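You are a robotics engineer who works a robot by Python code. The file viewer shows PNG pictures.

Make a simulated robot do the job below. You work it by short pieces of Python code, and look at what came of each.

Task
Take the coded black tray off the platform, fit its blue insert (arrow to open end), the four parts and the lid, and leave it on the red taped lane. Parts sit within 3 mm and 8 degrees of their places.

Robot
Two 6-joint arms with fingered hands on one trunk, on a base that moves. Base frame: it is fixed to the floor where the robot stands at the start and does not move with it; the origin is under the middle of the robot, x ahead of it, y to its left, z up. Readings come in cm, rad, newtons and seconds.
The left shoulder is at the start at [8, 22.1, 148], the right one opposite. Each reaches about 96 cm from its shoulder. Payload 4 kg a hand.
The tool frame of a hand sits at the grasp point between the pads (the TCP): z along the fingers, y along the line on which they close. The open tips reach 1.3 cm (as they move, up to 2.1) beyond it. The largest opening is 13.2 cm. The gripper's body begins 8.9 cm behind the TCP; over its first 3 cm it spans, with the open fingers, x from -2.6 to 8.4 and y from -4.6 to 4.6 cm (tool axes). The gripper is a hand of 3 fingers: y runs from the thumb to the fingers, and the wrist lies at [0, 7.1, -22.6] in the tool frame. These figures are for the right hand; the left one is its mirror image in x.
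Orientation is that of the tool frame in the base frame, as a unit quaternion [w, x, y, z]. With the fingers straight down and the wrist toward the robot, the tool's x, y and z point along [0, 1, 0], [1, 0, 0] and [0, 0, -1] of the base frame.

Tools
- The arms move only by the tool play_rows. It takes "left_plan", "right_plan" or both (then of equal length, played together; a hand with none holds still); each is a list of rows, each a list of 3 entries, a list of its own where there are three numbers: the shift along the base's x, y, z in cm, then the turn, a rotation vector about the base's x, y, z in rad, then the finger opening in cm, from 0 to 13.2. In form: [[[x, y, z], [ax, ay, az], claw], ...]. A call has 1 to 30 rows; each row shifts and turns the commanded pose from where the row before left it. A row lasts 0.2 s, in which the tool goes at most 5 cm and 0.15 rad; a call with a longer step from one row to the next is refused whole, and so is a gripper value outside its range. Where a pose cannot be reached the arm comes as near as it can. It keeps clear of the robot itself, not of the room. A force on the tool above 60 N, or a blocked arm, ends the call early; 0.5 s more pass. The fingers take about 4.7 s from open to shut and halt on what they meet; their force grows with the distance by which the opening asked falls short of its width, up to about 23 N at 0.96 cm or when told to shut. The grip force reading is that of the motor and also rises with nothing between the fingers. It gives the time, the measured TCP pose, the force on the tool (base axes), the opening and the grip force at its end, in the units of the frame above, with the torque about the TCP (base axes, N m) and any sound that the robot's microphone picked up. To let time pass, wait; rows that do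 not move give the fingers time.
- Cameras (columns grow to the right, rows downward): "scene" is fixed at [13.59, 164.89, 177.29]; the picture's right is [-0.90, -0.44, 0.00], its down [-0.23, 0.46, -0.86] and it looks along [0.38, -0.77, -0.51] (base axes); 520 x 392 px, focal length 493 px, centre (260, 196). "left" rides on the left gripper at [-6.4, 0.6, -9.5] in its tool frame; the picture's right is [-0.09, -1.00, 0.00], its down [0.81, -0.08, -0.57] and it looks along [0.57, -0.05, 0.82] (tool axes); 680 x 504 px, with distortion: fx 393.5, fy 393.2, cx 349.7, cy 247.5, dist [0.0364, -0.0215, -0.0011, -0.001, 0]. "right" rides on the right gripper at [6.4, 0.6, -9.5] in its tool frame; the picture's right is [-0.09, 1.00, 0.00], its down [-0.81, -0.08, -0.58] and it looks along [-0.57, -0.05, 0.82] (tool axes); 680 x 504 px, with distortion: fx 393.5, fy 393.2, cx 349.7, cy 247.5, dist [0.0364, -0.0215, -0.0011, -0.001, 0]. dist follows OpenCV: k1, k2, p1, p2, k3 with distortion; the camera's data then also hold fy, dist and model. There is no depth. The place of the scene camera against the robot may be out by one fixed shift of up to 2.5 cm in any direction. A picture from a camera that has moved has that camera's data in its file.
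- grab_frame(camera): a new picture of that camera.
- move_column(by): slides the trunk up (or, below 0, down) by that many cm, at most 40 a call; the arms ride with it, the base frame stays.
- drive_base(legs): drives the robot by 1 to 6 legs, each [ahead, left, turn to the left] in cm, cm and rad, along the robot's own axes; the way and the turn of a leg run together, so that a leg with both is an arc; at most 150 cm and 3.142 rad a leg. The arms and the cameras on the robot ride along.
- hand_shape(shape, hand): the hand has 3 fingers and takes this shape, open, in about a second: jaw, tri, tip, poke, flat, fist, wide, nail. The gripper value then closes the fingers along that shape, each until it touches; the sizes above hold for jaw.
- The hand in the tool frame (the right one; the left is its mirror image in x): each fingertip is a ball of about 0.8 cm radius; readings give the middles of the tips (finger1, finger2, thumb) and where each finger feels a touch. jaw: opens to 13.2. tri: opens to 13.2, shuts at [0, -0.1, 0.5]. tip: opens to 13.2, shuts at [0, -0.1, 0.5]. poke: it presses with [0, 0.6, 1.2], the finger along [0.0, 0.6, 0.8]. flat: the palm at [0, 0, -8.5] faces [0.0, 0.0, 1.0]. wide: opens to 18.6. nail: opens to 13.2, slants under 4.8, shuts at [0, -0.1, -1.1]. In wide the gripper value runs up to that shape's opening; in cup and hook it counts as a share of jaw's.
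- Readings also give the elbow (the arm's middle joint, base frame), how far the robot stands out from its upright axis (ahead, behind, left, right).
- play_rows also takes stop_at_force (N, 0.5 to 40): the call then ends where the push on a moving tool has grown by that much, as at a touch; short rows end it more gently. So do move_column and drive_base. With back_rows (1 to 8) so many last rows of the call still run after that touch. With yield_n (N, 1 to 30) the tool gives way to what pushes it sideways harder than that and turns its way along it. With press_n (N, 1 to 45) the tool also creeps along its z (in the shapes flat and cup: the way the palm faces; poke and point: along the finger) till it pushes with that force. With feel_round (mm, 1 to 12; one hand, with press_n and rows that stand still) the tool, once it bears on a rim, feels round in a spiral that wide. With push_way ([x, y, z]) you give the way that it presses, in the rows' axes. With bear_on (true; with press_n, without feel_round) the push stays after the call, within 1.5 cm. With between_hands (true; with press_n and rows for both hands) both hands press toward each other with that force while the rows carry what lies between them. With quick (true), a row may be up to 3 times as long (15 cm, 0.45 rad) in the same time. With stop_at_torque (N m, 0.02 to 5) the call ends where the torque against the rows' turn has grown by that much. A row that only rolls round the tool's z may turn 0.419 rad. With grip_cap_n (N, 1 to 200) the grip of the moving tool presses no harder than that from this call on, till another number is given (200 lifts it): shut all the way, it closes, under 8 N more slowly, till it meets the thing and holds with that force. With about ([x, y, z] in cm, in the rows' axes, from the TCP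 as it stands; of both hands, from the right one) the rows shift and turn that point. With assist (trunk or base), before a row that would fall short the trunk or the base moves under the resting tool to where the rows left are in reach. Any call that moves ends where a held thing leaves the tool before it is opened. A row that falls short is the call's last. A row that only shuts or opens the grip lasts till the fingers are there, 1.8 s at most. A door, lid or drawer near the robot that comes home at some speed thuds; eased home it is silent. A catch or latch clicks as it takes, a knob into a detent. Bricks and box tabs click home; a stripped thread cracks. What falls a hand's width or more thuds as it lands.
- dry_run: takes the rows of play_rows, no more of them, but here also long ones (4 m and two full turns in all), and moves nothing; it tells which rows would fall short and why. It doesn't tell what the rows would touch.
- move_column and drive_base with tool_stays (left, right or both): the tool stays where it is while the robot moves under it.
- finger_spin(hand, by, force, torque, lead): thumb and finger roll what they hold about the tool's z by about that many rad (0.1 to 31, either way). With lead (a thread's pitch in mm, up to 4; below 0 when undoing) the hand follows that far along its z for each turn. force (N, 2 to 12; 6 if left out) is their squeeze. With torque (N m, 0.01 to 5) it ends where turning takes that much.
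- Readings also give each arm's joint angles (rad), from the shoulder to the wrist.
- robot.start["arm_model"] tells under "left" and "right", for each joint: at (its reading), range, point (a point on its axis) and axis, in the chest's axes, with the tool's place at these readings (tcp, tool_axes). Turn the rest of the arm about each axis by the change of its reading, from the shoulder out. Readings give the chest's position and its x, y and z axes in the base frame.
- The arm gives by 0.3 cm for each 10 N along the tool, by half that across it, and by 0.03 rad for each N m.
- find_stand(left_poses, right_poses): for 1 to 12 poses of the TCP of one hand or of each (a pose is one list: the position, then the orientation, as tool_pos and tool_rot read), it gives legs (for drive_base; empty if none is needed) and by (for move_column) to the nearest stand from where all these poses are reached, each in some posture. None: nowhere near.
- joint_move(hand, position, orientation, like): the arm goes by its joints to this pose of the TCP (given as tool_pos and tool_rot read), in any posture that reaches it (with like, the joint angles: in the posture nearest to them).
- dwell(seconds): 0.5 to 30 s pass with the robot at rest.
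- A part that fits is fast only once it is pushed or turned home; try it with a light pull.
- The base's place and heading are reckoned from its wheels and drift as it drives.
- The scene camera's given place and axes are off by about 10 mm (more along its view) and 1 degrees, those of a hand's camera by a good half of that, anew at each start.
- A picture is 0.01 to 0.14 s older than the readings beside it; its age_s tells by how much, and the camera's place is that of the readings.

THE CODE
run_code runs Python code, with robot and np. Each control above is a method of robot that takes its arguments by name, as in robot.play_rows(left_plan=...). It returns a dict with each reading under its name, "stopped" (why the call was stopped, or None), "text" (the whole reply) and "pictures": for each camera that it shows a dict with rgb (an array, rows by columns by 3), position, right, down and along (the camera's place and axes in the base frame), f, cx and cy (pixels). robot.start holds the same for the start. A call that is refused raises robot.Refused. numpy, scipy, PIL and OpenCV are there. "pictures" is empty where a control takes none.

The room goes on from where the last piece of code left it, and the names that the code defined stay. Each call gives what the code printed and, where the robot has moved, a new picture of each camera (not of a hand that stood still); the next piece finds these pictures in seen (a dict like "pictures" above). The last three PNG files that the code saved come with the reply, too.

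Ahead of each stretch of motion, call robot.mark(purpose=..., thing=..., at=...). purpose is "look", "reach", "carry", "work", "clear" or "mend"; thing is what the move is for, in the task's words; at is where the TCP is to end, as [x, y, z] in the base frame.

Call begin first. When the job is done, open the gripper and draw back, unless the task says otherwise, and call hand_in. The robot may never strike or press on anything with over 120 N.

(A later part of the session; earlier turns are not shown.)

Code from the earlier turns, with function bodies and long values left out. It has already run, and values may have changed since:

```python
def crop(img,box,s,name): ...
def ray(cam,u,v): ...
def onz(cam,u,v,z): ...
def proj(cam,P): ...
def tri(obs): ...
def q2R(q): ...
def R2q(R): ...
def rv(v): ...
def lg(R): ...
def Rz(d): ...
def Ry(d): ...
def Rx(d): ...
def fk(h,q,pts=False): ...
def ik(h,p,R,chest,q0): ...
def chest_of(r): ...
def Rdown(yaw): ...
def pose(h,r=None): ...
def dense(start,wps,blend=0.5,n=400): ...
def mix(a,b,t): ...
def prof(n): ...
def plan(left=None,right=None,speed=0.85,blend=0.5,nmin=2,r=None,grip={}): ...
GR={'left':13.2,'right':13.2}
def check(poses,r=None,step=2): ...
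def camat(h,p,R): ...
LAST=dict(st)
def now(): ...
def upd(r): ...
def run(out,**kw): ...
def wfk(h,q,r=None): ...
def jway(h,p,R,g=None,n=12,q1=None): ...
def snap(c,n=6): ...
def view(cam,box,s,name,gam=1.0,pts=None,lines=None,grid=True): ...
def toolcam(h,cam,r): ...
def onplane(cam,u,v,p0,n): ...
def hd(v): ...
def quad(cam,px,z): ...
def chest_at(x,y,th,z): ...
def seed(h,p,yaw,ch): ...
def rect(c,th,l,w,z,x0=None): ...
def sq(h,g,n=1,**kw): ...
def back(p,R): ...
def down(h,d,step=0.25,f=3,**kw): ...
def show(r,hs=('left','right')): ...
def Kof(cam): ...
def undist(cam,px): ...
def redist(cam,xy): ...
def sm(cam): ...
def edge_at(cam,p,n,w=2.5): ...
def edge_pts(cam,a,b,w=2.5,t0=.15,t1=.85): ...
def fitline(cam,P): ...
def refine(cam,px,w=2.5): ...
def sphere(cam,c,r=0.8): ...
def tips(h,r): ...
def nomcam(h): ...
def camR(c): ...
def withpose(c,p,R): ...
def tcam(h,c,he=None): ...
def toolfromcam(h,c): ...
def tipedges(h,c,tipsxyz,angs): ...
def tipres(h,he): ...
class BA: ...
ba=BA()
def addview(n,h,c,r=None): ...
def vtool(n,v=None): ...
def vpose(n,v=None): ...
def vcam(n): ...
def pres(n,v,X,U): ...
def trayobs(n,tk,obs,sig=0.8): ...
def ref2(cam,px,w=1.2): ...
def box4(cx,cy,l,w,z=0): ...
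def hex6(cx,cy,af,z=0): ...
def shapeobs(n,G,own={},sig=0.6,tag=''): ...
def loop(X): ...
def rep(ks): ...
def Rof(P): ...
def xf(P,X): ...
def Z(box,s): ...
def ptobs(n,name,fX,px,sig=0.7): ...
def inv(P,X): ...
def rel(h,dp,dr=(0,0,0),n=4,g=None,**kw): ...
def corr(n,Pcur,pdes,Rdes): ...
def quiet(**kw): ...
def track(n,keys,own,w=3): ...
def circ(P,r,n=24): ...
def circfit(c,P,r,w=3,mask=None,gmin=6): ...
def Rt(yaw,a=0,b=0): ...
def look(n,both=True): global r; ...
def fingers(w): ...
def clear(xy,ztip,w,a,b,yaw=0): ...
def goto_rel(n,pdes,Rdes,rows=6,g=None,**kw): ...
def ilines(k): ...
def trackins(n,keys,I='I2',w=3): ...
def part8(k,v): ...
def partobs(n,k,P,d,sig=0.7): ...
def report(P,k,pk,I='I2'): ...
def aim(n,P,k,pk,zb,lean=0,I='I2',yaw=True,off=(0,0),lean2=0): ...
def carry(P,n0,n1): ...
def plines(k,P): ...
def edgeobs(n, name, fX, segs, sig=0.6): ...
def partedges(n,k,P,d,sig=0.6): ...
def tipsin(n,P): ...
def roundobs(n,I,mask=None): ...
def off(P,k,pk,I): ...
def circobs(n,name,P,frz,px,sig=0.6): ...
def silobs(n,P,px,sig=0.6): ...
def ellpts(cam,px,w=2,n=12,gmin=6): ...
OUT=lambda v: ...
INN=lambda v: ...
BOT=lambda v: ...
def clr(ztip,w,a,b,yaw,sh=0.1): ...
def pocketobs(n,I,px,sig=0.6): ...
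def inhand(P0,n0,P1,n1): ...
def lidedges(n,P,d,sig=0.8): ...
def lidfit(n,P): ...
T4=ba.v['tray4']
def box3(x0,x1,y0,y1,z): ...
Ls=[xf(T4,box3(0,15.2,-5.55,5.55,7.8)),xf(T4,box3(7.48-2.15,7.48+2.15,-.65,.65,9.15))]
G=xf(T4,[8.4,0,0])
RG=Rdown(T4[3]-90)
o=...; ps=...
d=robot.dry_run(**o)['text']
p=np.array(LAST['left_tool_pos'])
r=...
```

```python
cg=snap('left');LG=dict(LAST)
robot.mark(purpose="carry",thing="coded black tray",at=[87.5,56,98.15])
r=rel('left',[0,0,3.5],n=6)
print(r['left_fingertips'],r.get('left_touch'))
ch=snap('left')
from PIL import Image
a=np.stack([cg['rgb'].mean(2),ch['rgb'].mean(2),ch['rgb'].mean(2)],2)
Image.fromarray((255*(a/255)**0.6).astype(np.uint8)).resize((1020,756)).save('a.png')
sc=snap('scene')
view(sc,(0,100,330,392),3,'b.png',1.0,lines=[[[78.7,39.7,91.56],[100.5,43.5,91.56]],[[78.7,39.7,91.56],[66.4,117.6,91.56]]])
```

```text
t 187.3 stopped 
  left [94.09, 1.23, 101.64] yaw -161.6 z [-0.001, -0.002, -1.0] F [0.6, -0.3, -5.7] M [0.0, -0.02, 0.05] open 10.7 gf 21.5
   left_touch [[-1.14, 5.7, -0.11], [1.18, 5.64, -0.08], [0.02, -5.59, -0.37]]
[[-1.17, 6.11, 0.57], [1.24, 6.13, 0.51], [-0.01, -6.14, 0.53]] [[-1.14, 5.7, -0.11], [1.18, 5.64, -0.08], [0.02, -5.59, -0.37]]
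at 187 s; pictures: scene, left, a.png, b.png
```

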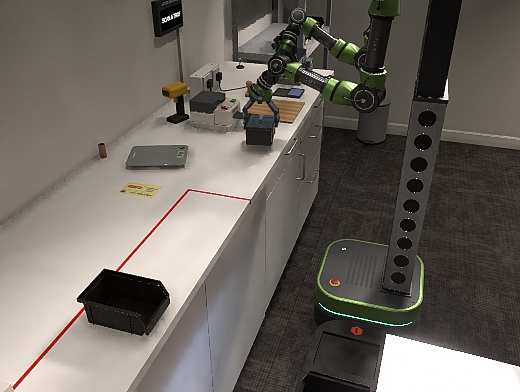

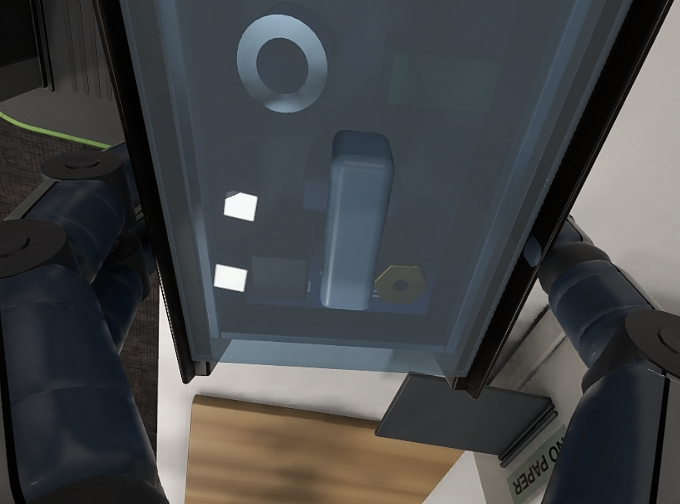

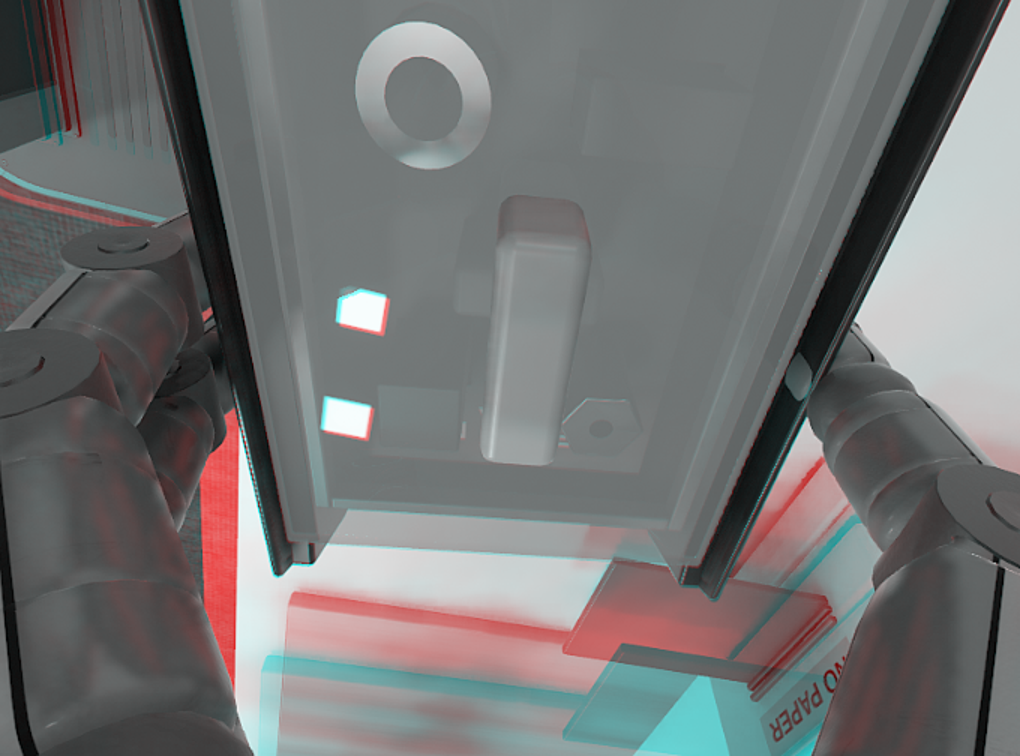

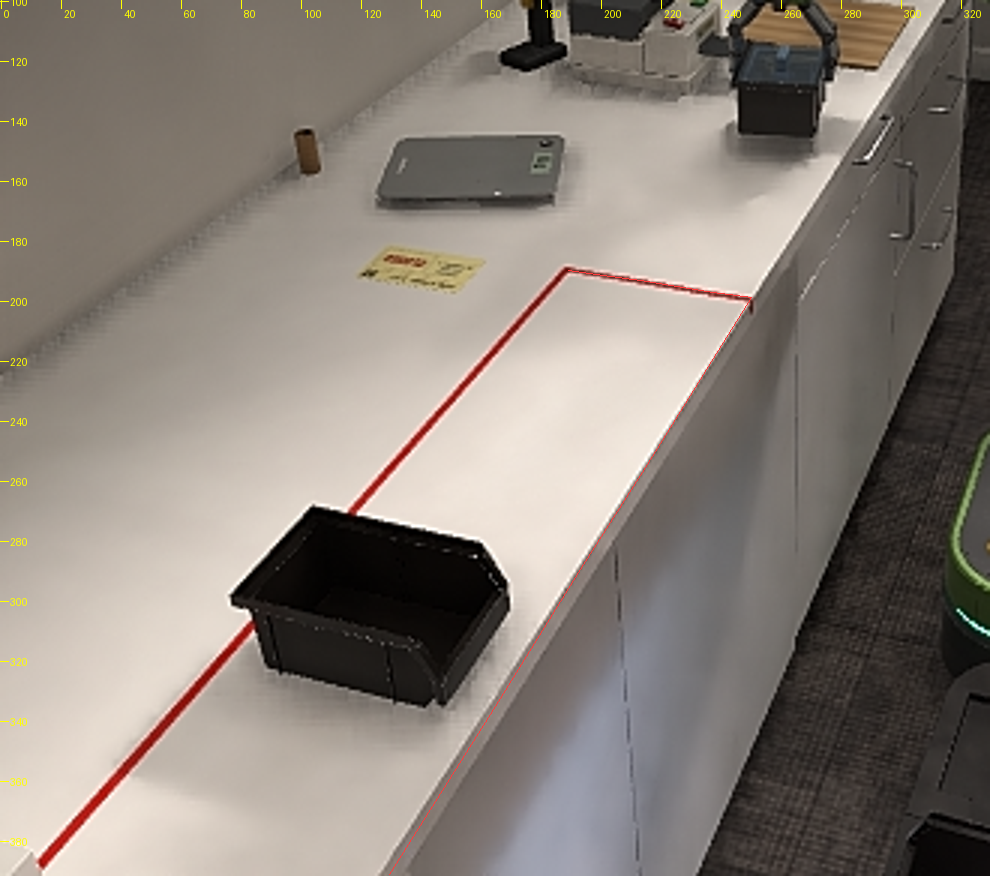

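```python
for tgt in ([87.6,54],[87.2,57]):
  for yw in (-171,-150,-120,-100,-81):
    o,ps=plan(left=[([91.5,27,102.5],Rdown((yw-161.6)/2)),([tgt[0],tgt[1],101.2],Rdown(yw))],speed=0.6)
    print(tgt,yw,end=' ');check(ps,step=4);print('    ',robot.dry_run(**o)['text'].split('\n')[0][:150])
```

```text
[87.6, 54] -171 left 21 rows; margins 0.22 X0.9 X8.0 X14.5 X19.9 X19.5 X19.6 q [ 0.67  0.93  0.    0.03 -0.64 -0.17 -3.  ]
     left hand would fall short: row 4, 5, 6, 7, 8, 9, 10, 11, 12, 13, 14, 15, 16, 17, 18, 19, 20 (row 4: joint 6 at its end (1 is at the shoulder); short 
[87.6, 54] -150 left 21 rows; margins 0.22 0.02 X4.7 X9.2 X12.6 X12.8 X12.8 q [ 0.72  1.01  0.    0.03 -0.37 -0.38 -3.  ]
     left hand would fall short: row 5, 6, 7, 8, 9, 10, 11, 12, 13, 14, 15, 16, 17, 18, 19, 20 (row 5: joint 6 at its end (1 is at the shoulder); short by 
[87.6, 54] -120 left 21 rows; margins 0.22 0.12 0.00 X1.5 X1.9 X1.2 X1.1 q [ 0.82  0.56  0.    1.04 -0.1  -0.91 -3.  ]
     left hand would fall short: row 10, 12, 14, 16 (row 10: joint 6 at its end (1 is at the shoulder); short by 3.0 cm and 0.035 rad; no clear posture rea
[87.6, 54] -100 left 21 rows; margins 0.22 0.19 0.16 0.18 0.26 0.40 0.42 q [ 0.79  0.58  0.    1.   -0.35 -0.97 -2.59]
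     every row is in reach
[87.6, 54] -81 left 21 rows; margins 0.22 0.25 0.30 0.40 0.57 0.80 0.82 q [ 0.76  0.64  0.    0.91 -0.55 -1.1  -2.18]
     every row is in reach
[87.2, 57] -171 left 22 rows; margins 0.22 X0.9 X8.1 X14.5 X19.8 X19.5 X19.7 q [ 0.71  0.93  0.    0.03 -0.67 -0.12 -3.  ]
     left hand would fall short: row 4, 5, 6, 7, 8, 9, 10, 11, 12, 13, 14, 15, 16, 17, 18, 19, 20, 21 (row 4: joint 6 at its end (1 is at the shoulder); sh
[87.2, 57] -150 left 22 rows; margins 0.22 0.02 X4.8 X9.3 X12.8 X12.9 X12.7 q [ 0.74  1.02  0.    0.03 -0.39 -0.35 -3.  ]
     left hand would fall short: row 5, 6, 7, 8, 9, 10, 11, 12, 13, 14, 15, 16, 17, 18, 19, 20, 21 (row 5: joint 6 at its end (1 is at the shoulder); short
[87.2, 57] -120 left 22 rows; margins 0.22 0.12 0.00 X1.7 X2.5 X2.0 X1.8 q [ 0.84  0.66  0.    0.87 -0.11 -0.84 -3.  ]
     left hand would fall short: row 10, 11, 13, 15, 17 (row 10: joint 6 at its end (1 is at the shoulder); short by 3.0 cm and 0.035 rad; no clear posture
[87.2, 57] -100 left 22 rows; margins 0.22 0.19 0.16 0.16 0.22 0.36 0.40 q [ 0.83  0.67  0.    0.85 -0.34 -0.9  -2.6 ]
     every row is in reach
[87.2, 57] -81 left 22 rows; margins 0.22 0.25 0.30 0.39 0.52 0.76 0.70 q [ 0.79  0.74  0.    0.73 -0.56 -1.01 -2.17]
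     every row is in reach
at 187 s; pictures: scene
```

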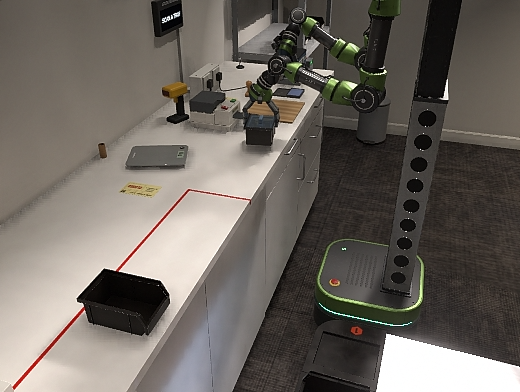

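```python
robot.mark(purpose="carry",thing="coded black tray",at=[87.6,54,98.15])
o,ps=plan(left=[([91.3,27,102.3],Rdown(-121.3)),([87.6,54,101.0],Rdown(-81))],speed=0.6)
r=run(o)
print(r.get('left_touch'))
addview('L61','left',snap('left'),dict(LAST))
view(vcam('L61'),(0,0,680,504),1.5,'a.png',0.7)
sc=snap('scene')
view(sc,(120,100,300,280),5.5,'b.png',0.8)
```

```text
t 192.7 stopped 
  left [87.7, 54.16, 101.03] yaw -81.1 z [0.0, 0.0, -1.0] F [0.3, -0.1, -5.9] M [0.01, 0.0, -0.01] open 10.72 gf 21.5
   left_touch [[-1.25, 5.63, -0.11], [1.13, 5.66, -0.15], [-0.02, -5.5, -0.51]]
[[-1.25, 5.63, -0.11], [1.13, 5.66, -0.15], [-0.02, -5.5, -0.51]]
at 193 s; pictures: scene, left, a.png, b.png
```

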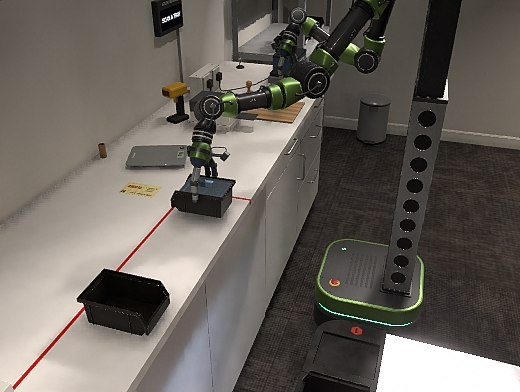

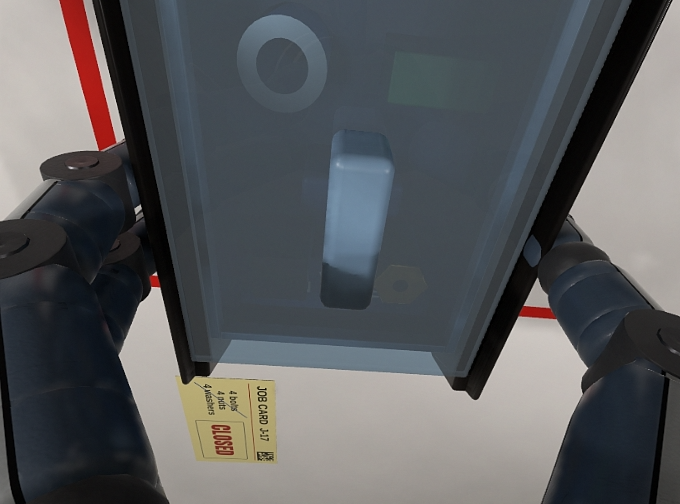

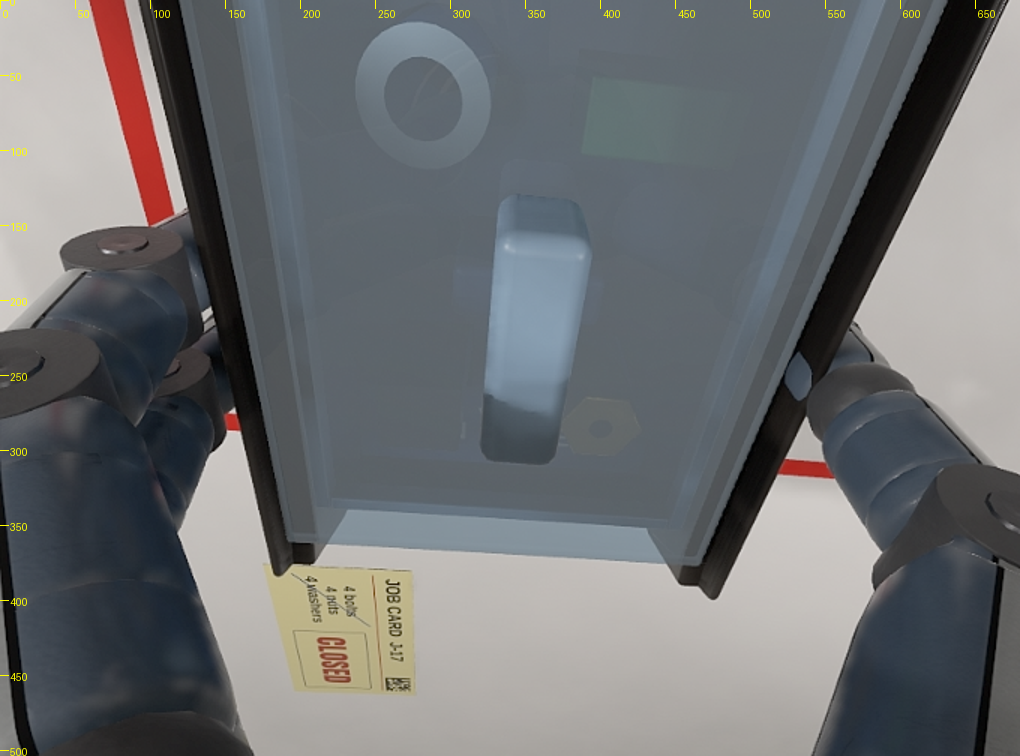

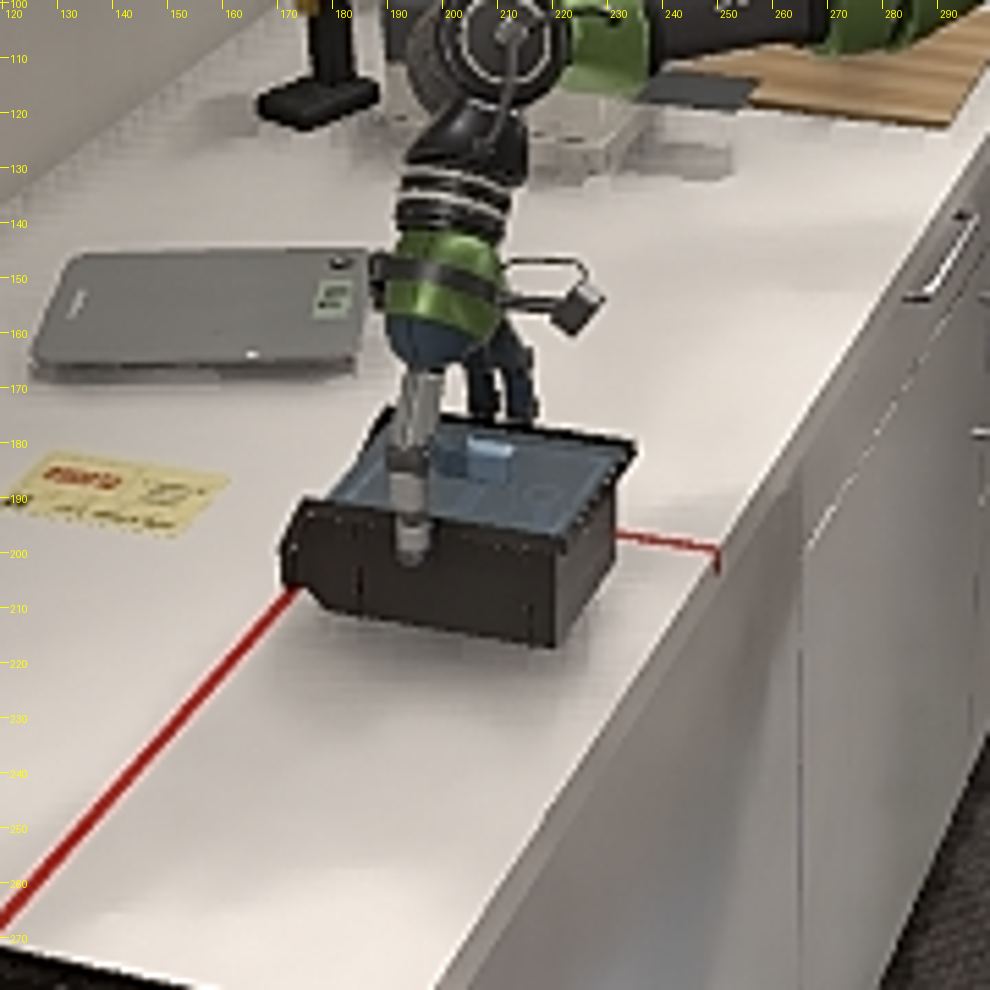

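```python
c=vcam('L61');z=Z((0,0,680,504),1.5)
p,R=vtool('L61');print(p)
for nm,(x,y) in dict(endA=(128,0),endB=(174,212),endOutA=(90,0),longA=(232,414),longB=(782,459),longC=(825,462),longOut=(830,478)).items():
    X=onz(c,*z(x,y),91.56);print(nm,X,R.T@(X-p))
# counter edge from the view over the tray
c0=vcam('L60')
E=[onz(c0,*z(x,y),91.56) for x,y in [(260,20),(255,250),(248,500),(245,700)]]
for X in E: print('edge',X,R.T@(X-p))
zz=Z((120,100,300,280),5.5)
for nm,(x,y,h) in dict(edge1=(718,548,91.56),edge2=(432,985,91.56),tape=(150,755,91.56),footRear=(556,648,94.4),footFront=(325,613,94.4)).items():
    X=onz(sc,*zz(x,y),h);print('scene',nm,X,R.T@(X-p))
```

```text
[ 87.74  54.17 100.91]
endA [85.47 42.09 91.56] [-4.11 11.58  9.37]
endB [91.51 42.85 91.56] [ 1.98 11.77  9.36]
endOutA [85.74 41.07 91.56] [-4.   12.63  9.37]
longA [100.11  44.53  91.56] [10.74 11.44  9.35]
longB [96.64 68.44 91.56] [ 11.01 -12.72   9.33]
longC [96.32 70.4  91.56] [ 11.   -14.71   9.33]
longOut [97.16 71.16 91.56] [ 11.95 -15.33   9.33]
edge [84.62  2.17 91.56] [-11.13  50.88   9.4 ]
edge [85.73 -5.74 91.56] [-11.26  58.87   9.41]
edge [ 87.79 -20.2   91.56] [-11.48  73.48   9.42]
edge [ 91.09 -41.51  91.56] [-11.51  95.04   9.44]
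scene edge1 [78.58 39.9  91.56] [-11.25  12.68   9.37]
scene edge2 [72.52 81.88 91.56] [-10.73 -29.74   9.34]
scene tape [96.32 72.54 91.56] [ 11.34 -16.82   9.33]
scene footRear [79.63 57.48 94.4 ] [-7.49 -4.53  6.52]
scene footFront [93.16 60.12 94.4 ] [ 6.29 -5.04  6.5 ]
at 193 s; pictures: none, as the robot has not moved
```

```python
rows=[[[-0.03,0,-d],[0,0,0],GR['left']] for d in (0.3,0.5,0.5,0.5,0.4,0.3)]+[[[0,0,-0.15],[0,0,0],GR['left']]]*7
r=upd(robot.play_rows(left_plan=rows,stop_at_force=4.5));show(r,['left']);print(r['text'][:300])
```

```text
t 195.6 stopped stopped in row 12 (left hand): the force on the tool changed by as much as was asked; the commanded pose now l
  left [87.66, 54.37, 98.05] yaw -80.9 z [-0.0, 0.004, -1.0] F [-0.7, 1.2, -3.5] M [0.11, -0.01, 0.02] open 10.65 gf 20.6
   left_touch [[-1.15, 5.75, -0.07], [1.01, 5.76, -0.1], [0.01, -5.47, -0.48]]
time_s: 195.6
left_tool_pos: [87.66, 54.37, 98.05]
left_tool_rot: [-0.002, 0.997, 0.079, 0.0]
left_force: [-0.7, 1.2, -3.5]
left_moment: [0.11, -0.01, 0.02]
left_opening: 10.65
left_grasp_force: 20.6
left_shape: jaw
left_fingertips: [[-1.21, 6.13, 0.43], [1.24, 6.13, 0.51], [-0.01, -6.14, 0.53]]
lef
at 196 s; pictures: scene, left
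```

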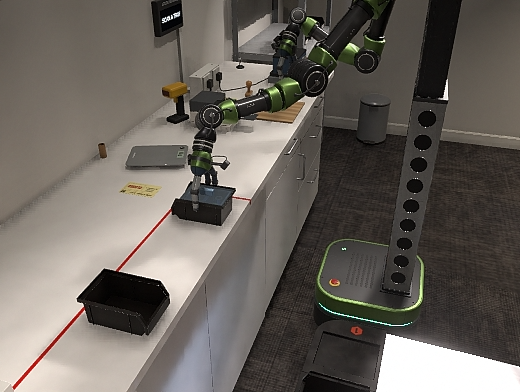

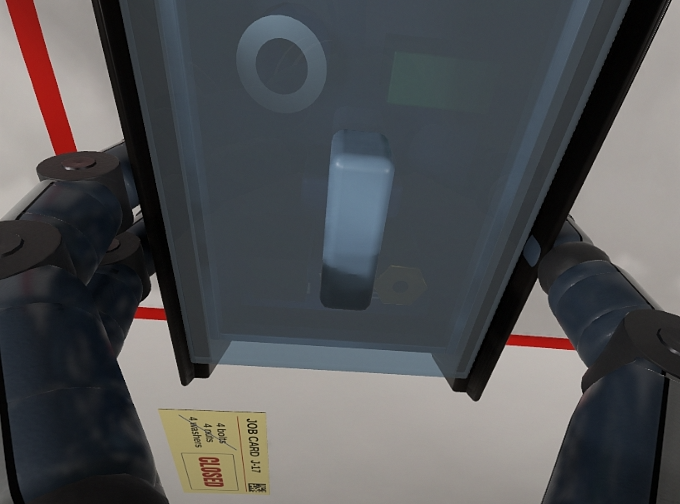

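```python
r=upd(robot.play_rows(left_plan=[[[0,0,-0.1],[0,0,0],GR['left']]]*2));show(r,['left'])
robot.mark(purpose="clear",thing="coded black tray",at=[87.0,54.2,108])
r=upd(robot.play_rows(left_plan=[[[0,0,0],[0,0,0],g] for g in (11.0,13.2)]));GR['left']=13.2;show(r,['left'])
if r['left_opening']>12.8 and not r.get('left_touch'):
    p=np.array(r['left_tool_pos'])
    o,ps=plan(left=[([p[0],p[1],103],None),([p[0]-2.5,p[1]-0.4,109],None)],speed=0.6)
    r=run(o)
    addview('L62','left',snap('left'),dict(LAST))
    view(vcam('L62'),(100,0,600,330),2,'a.png',0.6)
    sc=snap('scene');view(sc,(140,140,280,260),7,'b.png',0.7)
```

```text
t 196.1 stopped 
  left [87.65, 54.36, 98.03] yaw -80.9 z [0.002, 0.004, -1.0] F [0.5, 1.1, -0.1] M [0.18, 0.02, 0.03] open 10.65 gf 21.0
   left_touch [[-1.14, 5.73, -0.18], [1.07, 5.69, -0.09], [-0.06, -5.53, -0.49]]
t 198.2 stopped 
  left [87.58, 54.19, 98.09] yaw -80.9 z [-0.0, 0.004, -1.0] F [-0.7, 0.1, 0.0] M [-0.01, 0.05, -0.01] open 13.18 gf 0.0
   left_mean force [-0.24, -0.14, -1.48]
   right_mean force [-0.23, -0.08, 0.05]
t 200.0 stopped 
  left [84.88, 53.86, 108.85] yaw -80.9 z [-0.0, 0.004, -1.0] F [0.1, -0.1, 0.6] M [0.03, 0.02, 0.01] open 13.2 gf 0.1
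at 200 s; pictures: scene, left, a.png, b.png
```

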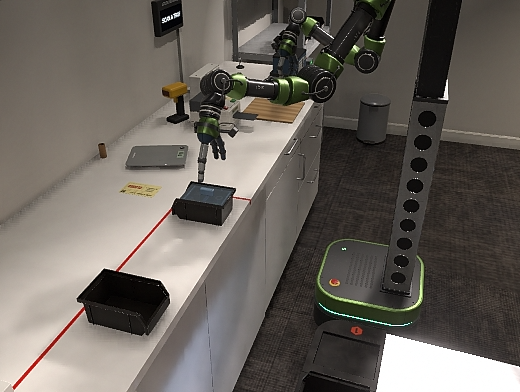

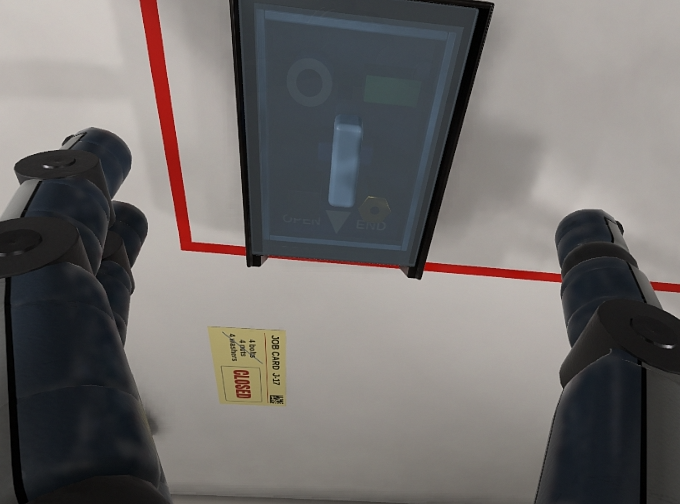

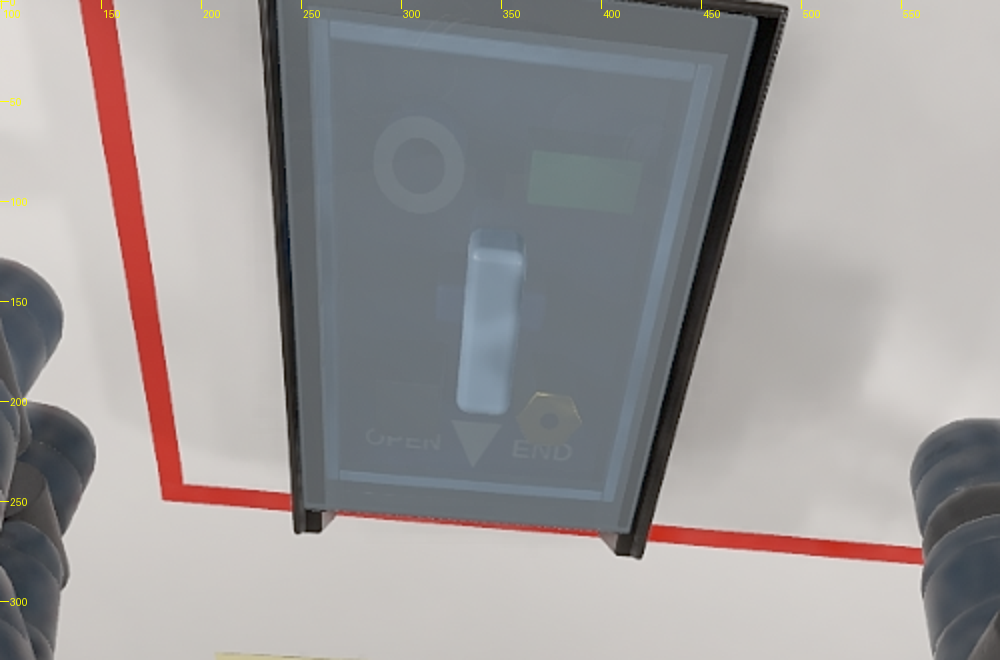

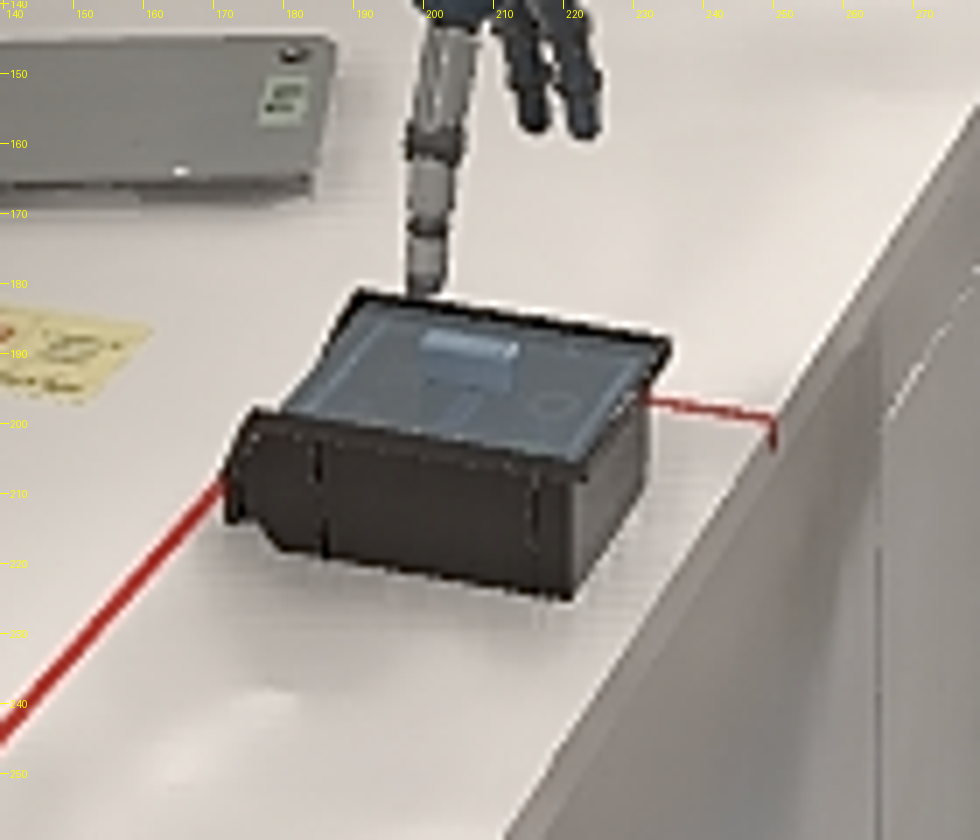

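```python
c=vcam('L62');z=Z((100,0,600,330),2)
FR=onz(c,*z(294,533),99.36);FL=onz(c,*z(642,558),99.36);RL=onz(c,*z(788,8),99.36)
ex=(FL-RL)/np.linalg.norm(FL-RL);ey=np.array([-ex[1],ex[0],0]);print(np.linalg.norm(FL-RL),np.linalg.norm(FL-FR))
O=(FR+FL)/2-15.2*ex;O[2]=91.56
T5=np.r_[O,np.degrees(np.arctan2(ex[1],ex[0]))];print(T5)
for nm,(x,y,h) in dict(tapeCorner=(183,484,0),tapeLong=(900,547,0),tapeEnd=(118,10,0),knobFront=(482,414,9.15),sleeve=(419,164,5),green=(585,181,4),hexa=(550,421,3)).items():
    print(nm,inv(T5,onz(c,*z(x,y),91.56+h)))
# warp views onto the plane of the parts for comparison
import cv2
def ortho(cam,T,h):
    xs,ys=np.meshgrid(np.arange(-1,17,0.025),np.arange(6.5,-6.5,-0.025))
    U=proj(cam,xf(T,np.c_[xs.ravel(),ys.ravel(),np.full(xs.size,h)])).reshape(xs.shape+(2,)).astype(np.float32)
    return cv2.remap(cam['rgb'].astype(np.float32),U[...,0],U[...,1],cv2.INTER_CUBIC)
a=ortho(c,T5,7.15);m=a[100:400,150:550].mean((0,1));a=np.clip((a-m)*5+110,0,255)
Image.fromarray(a.astype(np.uint8)).resize((1080,780)).save('a.png')
print({k:v for k,v in ba.v.items() if not k[0] in 'LR' and len(np.atleast_1d(v))>=4})
```

```text
15.200895589983796 11.176254904947642
[79.35 52.88 91.56  9.04]
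tapeCorner [ 19.25 -11.94   0.  ]
tapeLong [19.74 19.48  0.  ]
tapeEnd [  2.28 -11.56   0.  ]
knobFront [ 9.62 -0.1   9.15]
sleeve [ 4.48 -2.28  5.  ]
green [4.7  2.36 4.  ]
hexa [13.09  2.57  3.  ]
{'heright': array([-0.27, -0.06,  0.57,  0.2 ,  0.47, -1.52]), 'heleft': array([ 0.09,  0.23, -0.83,  0.54, -0.31, -0.75]), 'tray0': array([27.38, 64.21, 64.58,  6.74]), 'tray1': array([ 91.46,   9.55,  91.52, -71.61]), 'dL2': array([ 0.  , -0.04,  0.02, -0.01, -0.09, -0.02]), 'dL3': array([-0.  ,  0.04, -0.02,  0.05, -0.  , -0.01]), 'dL9': array([-0.02,  0.01, -0.  ,  0.  ,  0.03, -0.  ]), 'dL10': array([ 0.02, -0.03,  0.01, -0.04, -0.04,  0.05]), 'prect': array([-4.19,  2.25,  1.52,  3.11]), 'hand': array([-0.57,  1.15,  3.12,  2.9 ]), 'knob': array([0.03, 4.27, 1.33, 1.99]), 'Pins': array([113.19, -35.11,  95.02, -80.94]), 'Pblack': array([111.38, -25.71,  97.53, -65.17]), 'Pgreen': array([ 100.3 ,  -29.01,   97.09, -102.93]), 'Pbrass': array([113.52, -45.17,  97.35, -71.81]), 'Plid': array([101.63, -39.17,  93.37, -73.35]), 'dR7': array([-0.01, -0.03,  0.04, -0.05, -0.  ,  0.13]), 'dR10': array([-0.03, -0.03,  0.06,  0.19, -0.08, -0.02]), 'dR1': array([-0.09,  0.39,  0.16, -0.04, -0.08, -0.46]), 'dL7': array([ 0., -0., -0.,  0.,  0.,  0.]), 'dR11': array([ 0.03,  0.02, -0.01,  0.  , -0.05, -0.07]), 'dR13': array([-0.01,  0.  , -0.  ,  0.05, -0.03, -0.02]), 'dL13': array([ 0.01,  0.02,  0.01, -0.02, -0.01,  0.02]), 'I13': array([ 93.9 ,   1.69, 102.97, -71.73,  -0.3 ,   3.57]), 'dR14': array([-0.01, -0.02, -0.02, -0.  ,  0.  ,  0.01]), 'dL14': array([ 0.02,  0.01, -0.  ,  0.02, -0.01, -0.02]), 'I14': array([ 94.23,   1.06, 101.32, -71.36,  -0.09,  -0.33]), 'dR17': array([-0.03, -0.02,  0.03,  0.02,  0.06,  0.02]), 'dL17': array([ 0.03,  0.03,  0.03, -0.01, -0.04,  0.03]),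 'dR16': array([ 0.08, -0.01, -0.  , -0.  , -0.01, -0.01]), 'tray2': array([ 91.47,   9.57,  91.56, -71.49]), 'I2': array([ 94.26,   1.24,  94.34, -71.36]), 'Psteel': array([118.51, -45.07,  97.17,  -0.  ]), 'dR18': array([0.05, 0.04, 0.01, 0.  , 0.01, 0.02]), 'Pgreen2': array([106.5 , -24.84,  97.07, -87.6 ]), 'dR19': array([ 0.  ,  0.02,  0.02, -0.03,  0.01,  0.02]), 'dL19': array([ 0.,  0., -0.,  0.,  0., -0.]), 'dR20': array([ 0.06,  0.06, -0.05, -0.  , -0.03, -0.02]), 'dR21': array([ 0., -0.,  0.,  0., -0.,  0.]), 'dR22': array([-0.02, -0.05,  0.02, -0.07,  0.02, -0.03]), 'dL22': array([-0.  , -0.01, -0.02,  0.08,  0.01, -0.02]), 'G22': array([ 95.12,   5.93, 103.56, -71.13,   0.21,   0.11]), 'dR23': array([-0.05,  0.08,  0.04,  0.05,  0.06,  0.03]), 'dL23': array([ 0.  , -0.02, -0.04,  0.04,  0.02,  0.01]), 'G23': array([ 95.07,   5.73,  99.14, -70.45,   0.48,   2.36]), 'dR24': array([-0.,  0., -0.,  0.,  0.,  0.]), 'dL24': array([ 0.,  0.,  0.,  0.,  0., -0.]), 'dR25': array([ 0.,  0., -0., -0., -0., -0.]), 'dL25': array([-0.,  0.,  0.,  0., -0.,  0.]), 'Gs': array([ 95.05,   5.81,  96.8 , -72.1 ]), 'dR26': array([-0.01, -0.03, -0.06, -0.04,  0.01, -0.01]), 'dL26': array([-0., -0.,  0.,  0., -0.,  0.]), 'dR27': array([ 0.03, -0.04, -0.04, -0.06,  0.04, -0.01]), 'dR28': array([ 0.,  0.,  0., -0.,  0.,  0.]), 'dR29': array([0.03, 0.  , 0.06, 0.  , 0.03, 0.02]), 'dL29': array([-0.02,  0.01, -0.02,  0.05,  0.01, -0.01]), 'I3': array([ 94.34,   1.15,  94.33, -71.66]), 'B29': array([ 93.07,  -2.24, 102.62, -71.54,   0.31,   0.73]), 'dR30': array([ 0.  , -0.01, -0.02, -0.02, -0.01, -0.02]), 'dL30': array([-0.02,  0.01, -0.01,  0.03,  0.04, -0.01]), 'B30': array([ 93.24,  -2.55,  99.77, -72.  ,   0.63,  -0.35]), 'dR31': array([-0., -0.,  0.,  0., -0., -0.]), 'dL31': array([-0.,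 -0., -0., -0., -0.,  0.]), 'B31': array([ 93.03,  -2.44,  99.36, -72.01,   0.57,  -0.34]), 'dR32': array([-0., -0., -0., -0., -0.,  0.]), 'dL32': array([-0.,  0., -0., -0.,  0., -0.]), 'dR33': array([-0.04, -0.02,  0.  , -0.03, -0.03, -0.03]), 'dL33': array([-0., -0.,  0.,  0., -0., -0.]), 'dR34': array([ 0.02,  0.06, -0.06,  0.01,  0.01, -0.02]), 'Pbr': array([ 113.51,  -45.15,   97.38, -131.47]), 'dR35': array([ 0., -0.,  0., -0.,  0., -0.]), 'dR36': array([-0.,  0., -0., -0.,  0.,  0.]), 'H36': array([ 113.49,  -45.36,   98.87, -132.73,   -0.04,    1.58]), 'dR37': array([-0.01, -0.01, -0.  ,  0.02, -0.03,  0.03]), 'dL37': array([ 0.03,  0.01,  0.  , -0.02, -0.01,  0.01]), 'H37': array([ 97.28,  -0.92, 102.51, -71.64,   0.13,   0.48]), 'I4': array([ 94.27,   1.2 ,  94.33, -71.71]), 'Bs': array([ 93.01,  -2.37,  97.28, -71.62]), 'dR38': array([-0.04, -0.02, -0.01,  0.  , -0.02,  0.01]), 'dL38': array([ 0.03,  0.01,  0.01, -0.02, -0.02,  0.02]), 'H38': array([ 97.42,  -1.01,  99.62, -71.99,   0.09,   0.67]), 'dR39': array([-0., -0., -0., -0.,  0.,  0.]), 'dL39': array([-0.,  0.,  0.,  0.,  0.,  0.]), 'dR40': array([-0.01, -0.05, -0.03, -0.05,  0.02,  0.08]), 'dL40': array([-0.01, -0.05, -0.01, -0.01,  0.04,  0.01]), 'dR41': array([-0.05,  0.04,  0.03,  0.01,  0.01, -0.  ]), 'Pst': array([ 118.49,  -45.07,   97.18, -105.  ]), 'dR42': array([-0., -0.,  0.,  0.,  0., -0.]), 'dR43': array([ 0., -0., -0., -0.,  0.,  0.]), 'S43': array([ 118.43,  -45.07,   98.64, -125.  ,    0.26,    2.93]), 'dR44': array([ 0.05,  0.05, -0.07,  0.09,  0.01, -0.  ]), 'dL44': array([-0.03, -0.02, -0.  , -0.02, -0.01, -0.06]), 'S44': array([ 90.65,   4.42, 103.21, -71.82,   0.51,   1.92]), 'I5': array([ 94.09,   1.3 ,  94.33, -71.52]), 'Gs2': array([ 94.86,   5.9 ,  96.79, -71.97]), 'Bs2': array([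 92.87,  -2.28,  97.28, -71.26]), 'tray3': array([ 91.45,   9.46,  91.57, -71.48]), 'Hs': array([ 97.15,  -0.83,  97.14, -71.29]), 'dR45': array([ 0.04,  0.03,  0.03, -0.05, -0.05,  0.02]), 'dL45': array([-0.01, -0.03, -0.01,  0.  ,  0.01, -0.05]), 'S45': array([ 90.74,   4.31,  99.73, -71.28,   0.68,   1.8 ]), 'dR46': array([ 0.02,  0.03,  0.07, -0.02,  0.  ,  0.01]), 'dL46': array([-0.03, -0.02, -0.  , -0.01,  0.02, -0.04]), 'S46': array([ 90.53,   4.48,  99.25, -71.25,   0.49,   1.77]), 'dR47': array([-0., -0.,  0., -0., -0.,  0.]), 'dL47': array([ 0., -0., -0., -0., -0.,  0.]), 'dR48': array([-0., -0., -0., -0.,  0., -0.]), 'dL48': array([ 0.,  0., -0., -0.,  0., -0.]), 'dR49': array([ 0., -0., -0.,  0., -0., -0.]), 'dR50': array([-0.05,  0.06,  0.04,  0.06,  0.  ,  0.06]), 'dL50': array([-0.02,  0.  , -0.02,  0.06,  0.02, -0.05]), 'I6': array([ 94.16,   1.33,  94.34, -71.81]), 'tray4': array([ 91.47,   9.53,  91.57, -71.73]), 'Gs3': array([ 94.92,   5.96,  96.77, -72.35]), 'Bs3': array([ 92.89,  -2.25,  97.25, -71.43]), 'Hs3': array([ 97.2 ,  -0.86,  97.07, -72.92]), 'Ss3': array([90.7 ,  4.58, 96.9 , -0.  ]), 'dR51': array([-0.03, -0.06,  0.06,  0.02,  0.04,  0.04]), 'dL51': array([-0., -0.,  0.,  0.,  0., -0.]), 'dR52': array([-0.,  0.,  0., -0., -0.,  0.]), 'dR53': array([-0.,  0., -0., -0.,  0., -0.]), 'dR54': array([ 0.05,  0.  ,  0.06, -0.03, -0.02, -0.09]), 'dL54': array([-0.01, -0.01,  0.02,  0.01, -0.03,  0.03]), 'D54': array([ 93.85,   2.65, 101.38, -72.12,  -0.21,  -0.38]), 'dR55': array([ 0.  , -0.01, -0.13, -0.03, -0.06, -0.04]), 'dL55': array([ 0.02, -0.05, -0.01, -0.  ,  0.02,  0.06]), 'D55': array([ 93.65,   2.27,  99.69, -71.61,   0.2 ,   0.13]), 'dR56': array([0., 0., 0., 0., 0., 0.]), 'dL56': array([0., 0., 0., 0., 0., 0.]), 'D56': array([ 93.84,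   2.39,  99.21, -71.61,   0.16,   0.13]), 'dR57': array([0., 0., 0., 0., 0., 0.]), 'dL57': array([0., 0., 0., 0., 0., 0.]), 'D57': array([ 93.95,   2.42,  98.67, -71.58,   0.21,   0.05]), 'dR58': array([0., 0., 0., 0., 0., 0.]), 'dL58': array([0., 0., 0., 0., 0., 0.]), 'D58': array([ 93.95,   2.42,  98.67, -71.58,   0.21,   0.05]), 'dR59': array([0., 0., 0., 0., 0., 0.]), 'dL59': array([0., 0., 0., 0., 0., 0.]), 'dR60': array([0., 0., 0., 0., 0., 0.]), 'dL60': array([0., 0., 0., 0., 0., 0.]), 'dL61': array([0., 0., 0., 0., 0., 0.]), 'dL62': array([0., 0., 0., 0., 0., 0.])}
at 200 s; pictures: a.png
```

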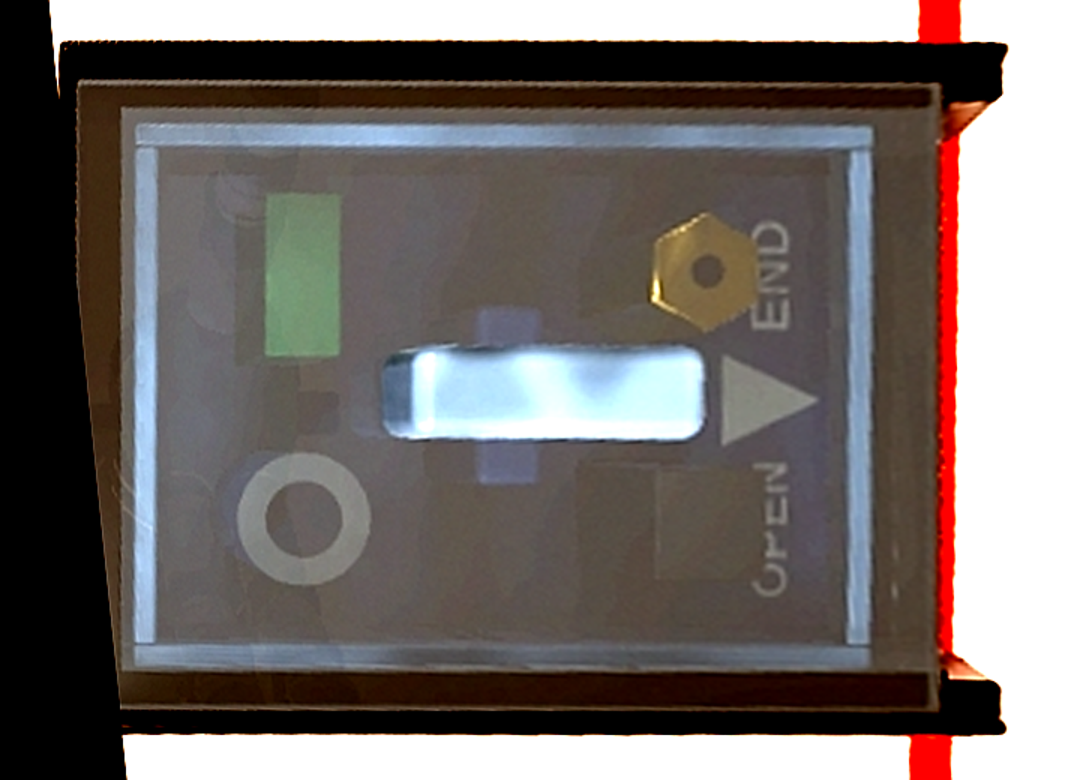

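```python
for nm,k,(x,y) in [('sleeve','Ss3',(304,518)),('green','Gs3',(303,275)),('hex','Hs3',(707,271)),('black','Bs3',(713,522))]:
    P=ba.v[k];u=proj(c,xf(T5,[[-1+x/60,6.5-y/60,7.15]]))[0]
    print(nm,inv(T5,onz(c,*u,P[2])),'before',inv(T4,P[:3]))
o,ps=plan(left=[([72,44,116],Rdown(-85))])
check(ps);d=robot.dry_run(**o)['text'];print(d)
if d.startswith('every row'):
    robot.mark(purpose="clear",thing="coded black tray",at=[72,44,116])
    r=run(o)
```

```text
sleeve [ 4.48 -2.25  5.34] before [ 4.46 -2.28  5.33]
green [4.49 2.17 5.21] before [4.47 2.16 5.2 ]
hex [11.7   2.21  5.51] before [11.66  2.18  5.5 ]
black [11.71 -2.3   5.69] before [11.63 -2.34  5.68]
left 7 rows; margins 0.65 0.58 0.44 0.33 0.32 q [ 0.91  0.25  0.    1.98 -0.37 -1.62 -2.69]
every row is in reach
left fingertips at the last pose, as now bent (base frame): [[71.5, 36.5, 115.4], [73.9, 36.7, 115.4], [71.5, 51.4, 115.5]]
t 202.1 stopped 
  left [72.11, 43.96, 115.94] yaw -84.8 z [-0.004, -0.002, -1.0] F [-0.4, -0.2, 0.1] M [0.01, 0.0, 0.0] open 13.2 gf 0.0
at 202 s; pictures: scene, left
```

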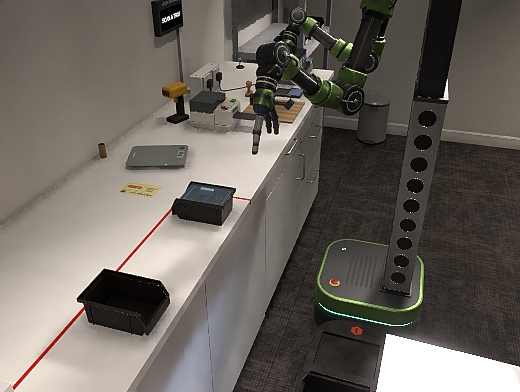

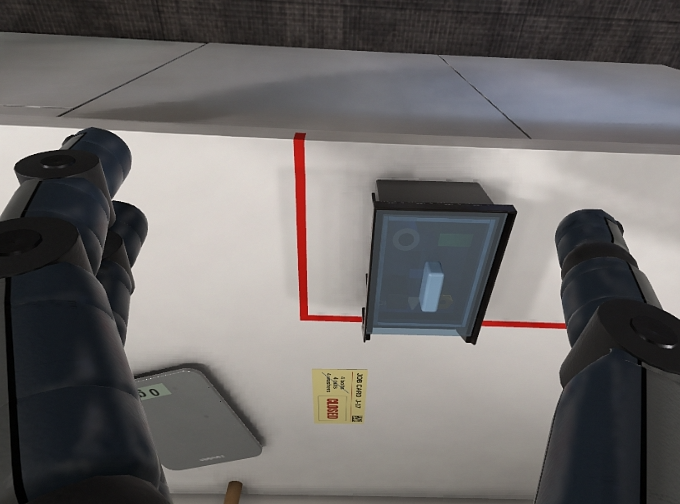

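Request:
hand_in()

```text
Handed in.
```

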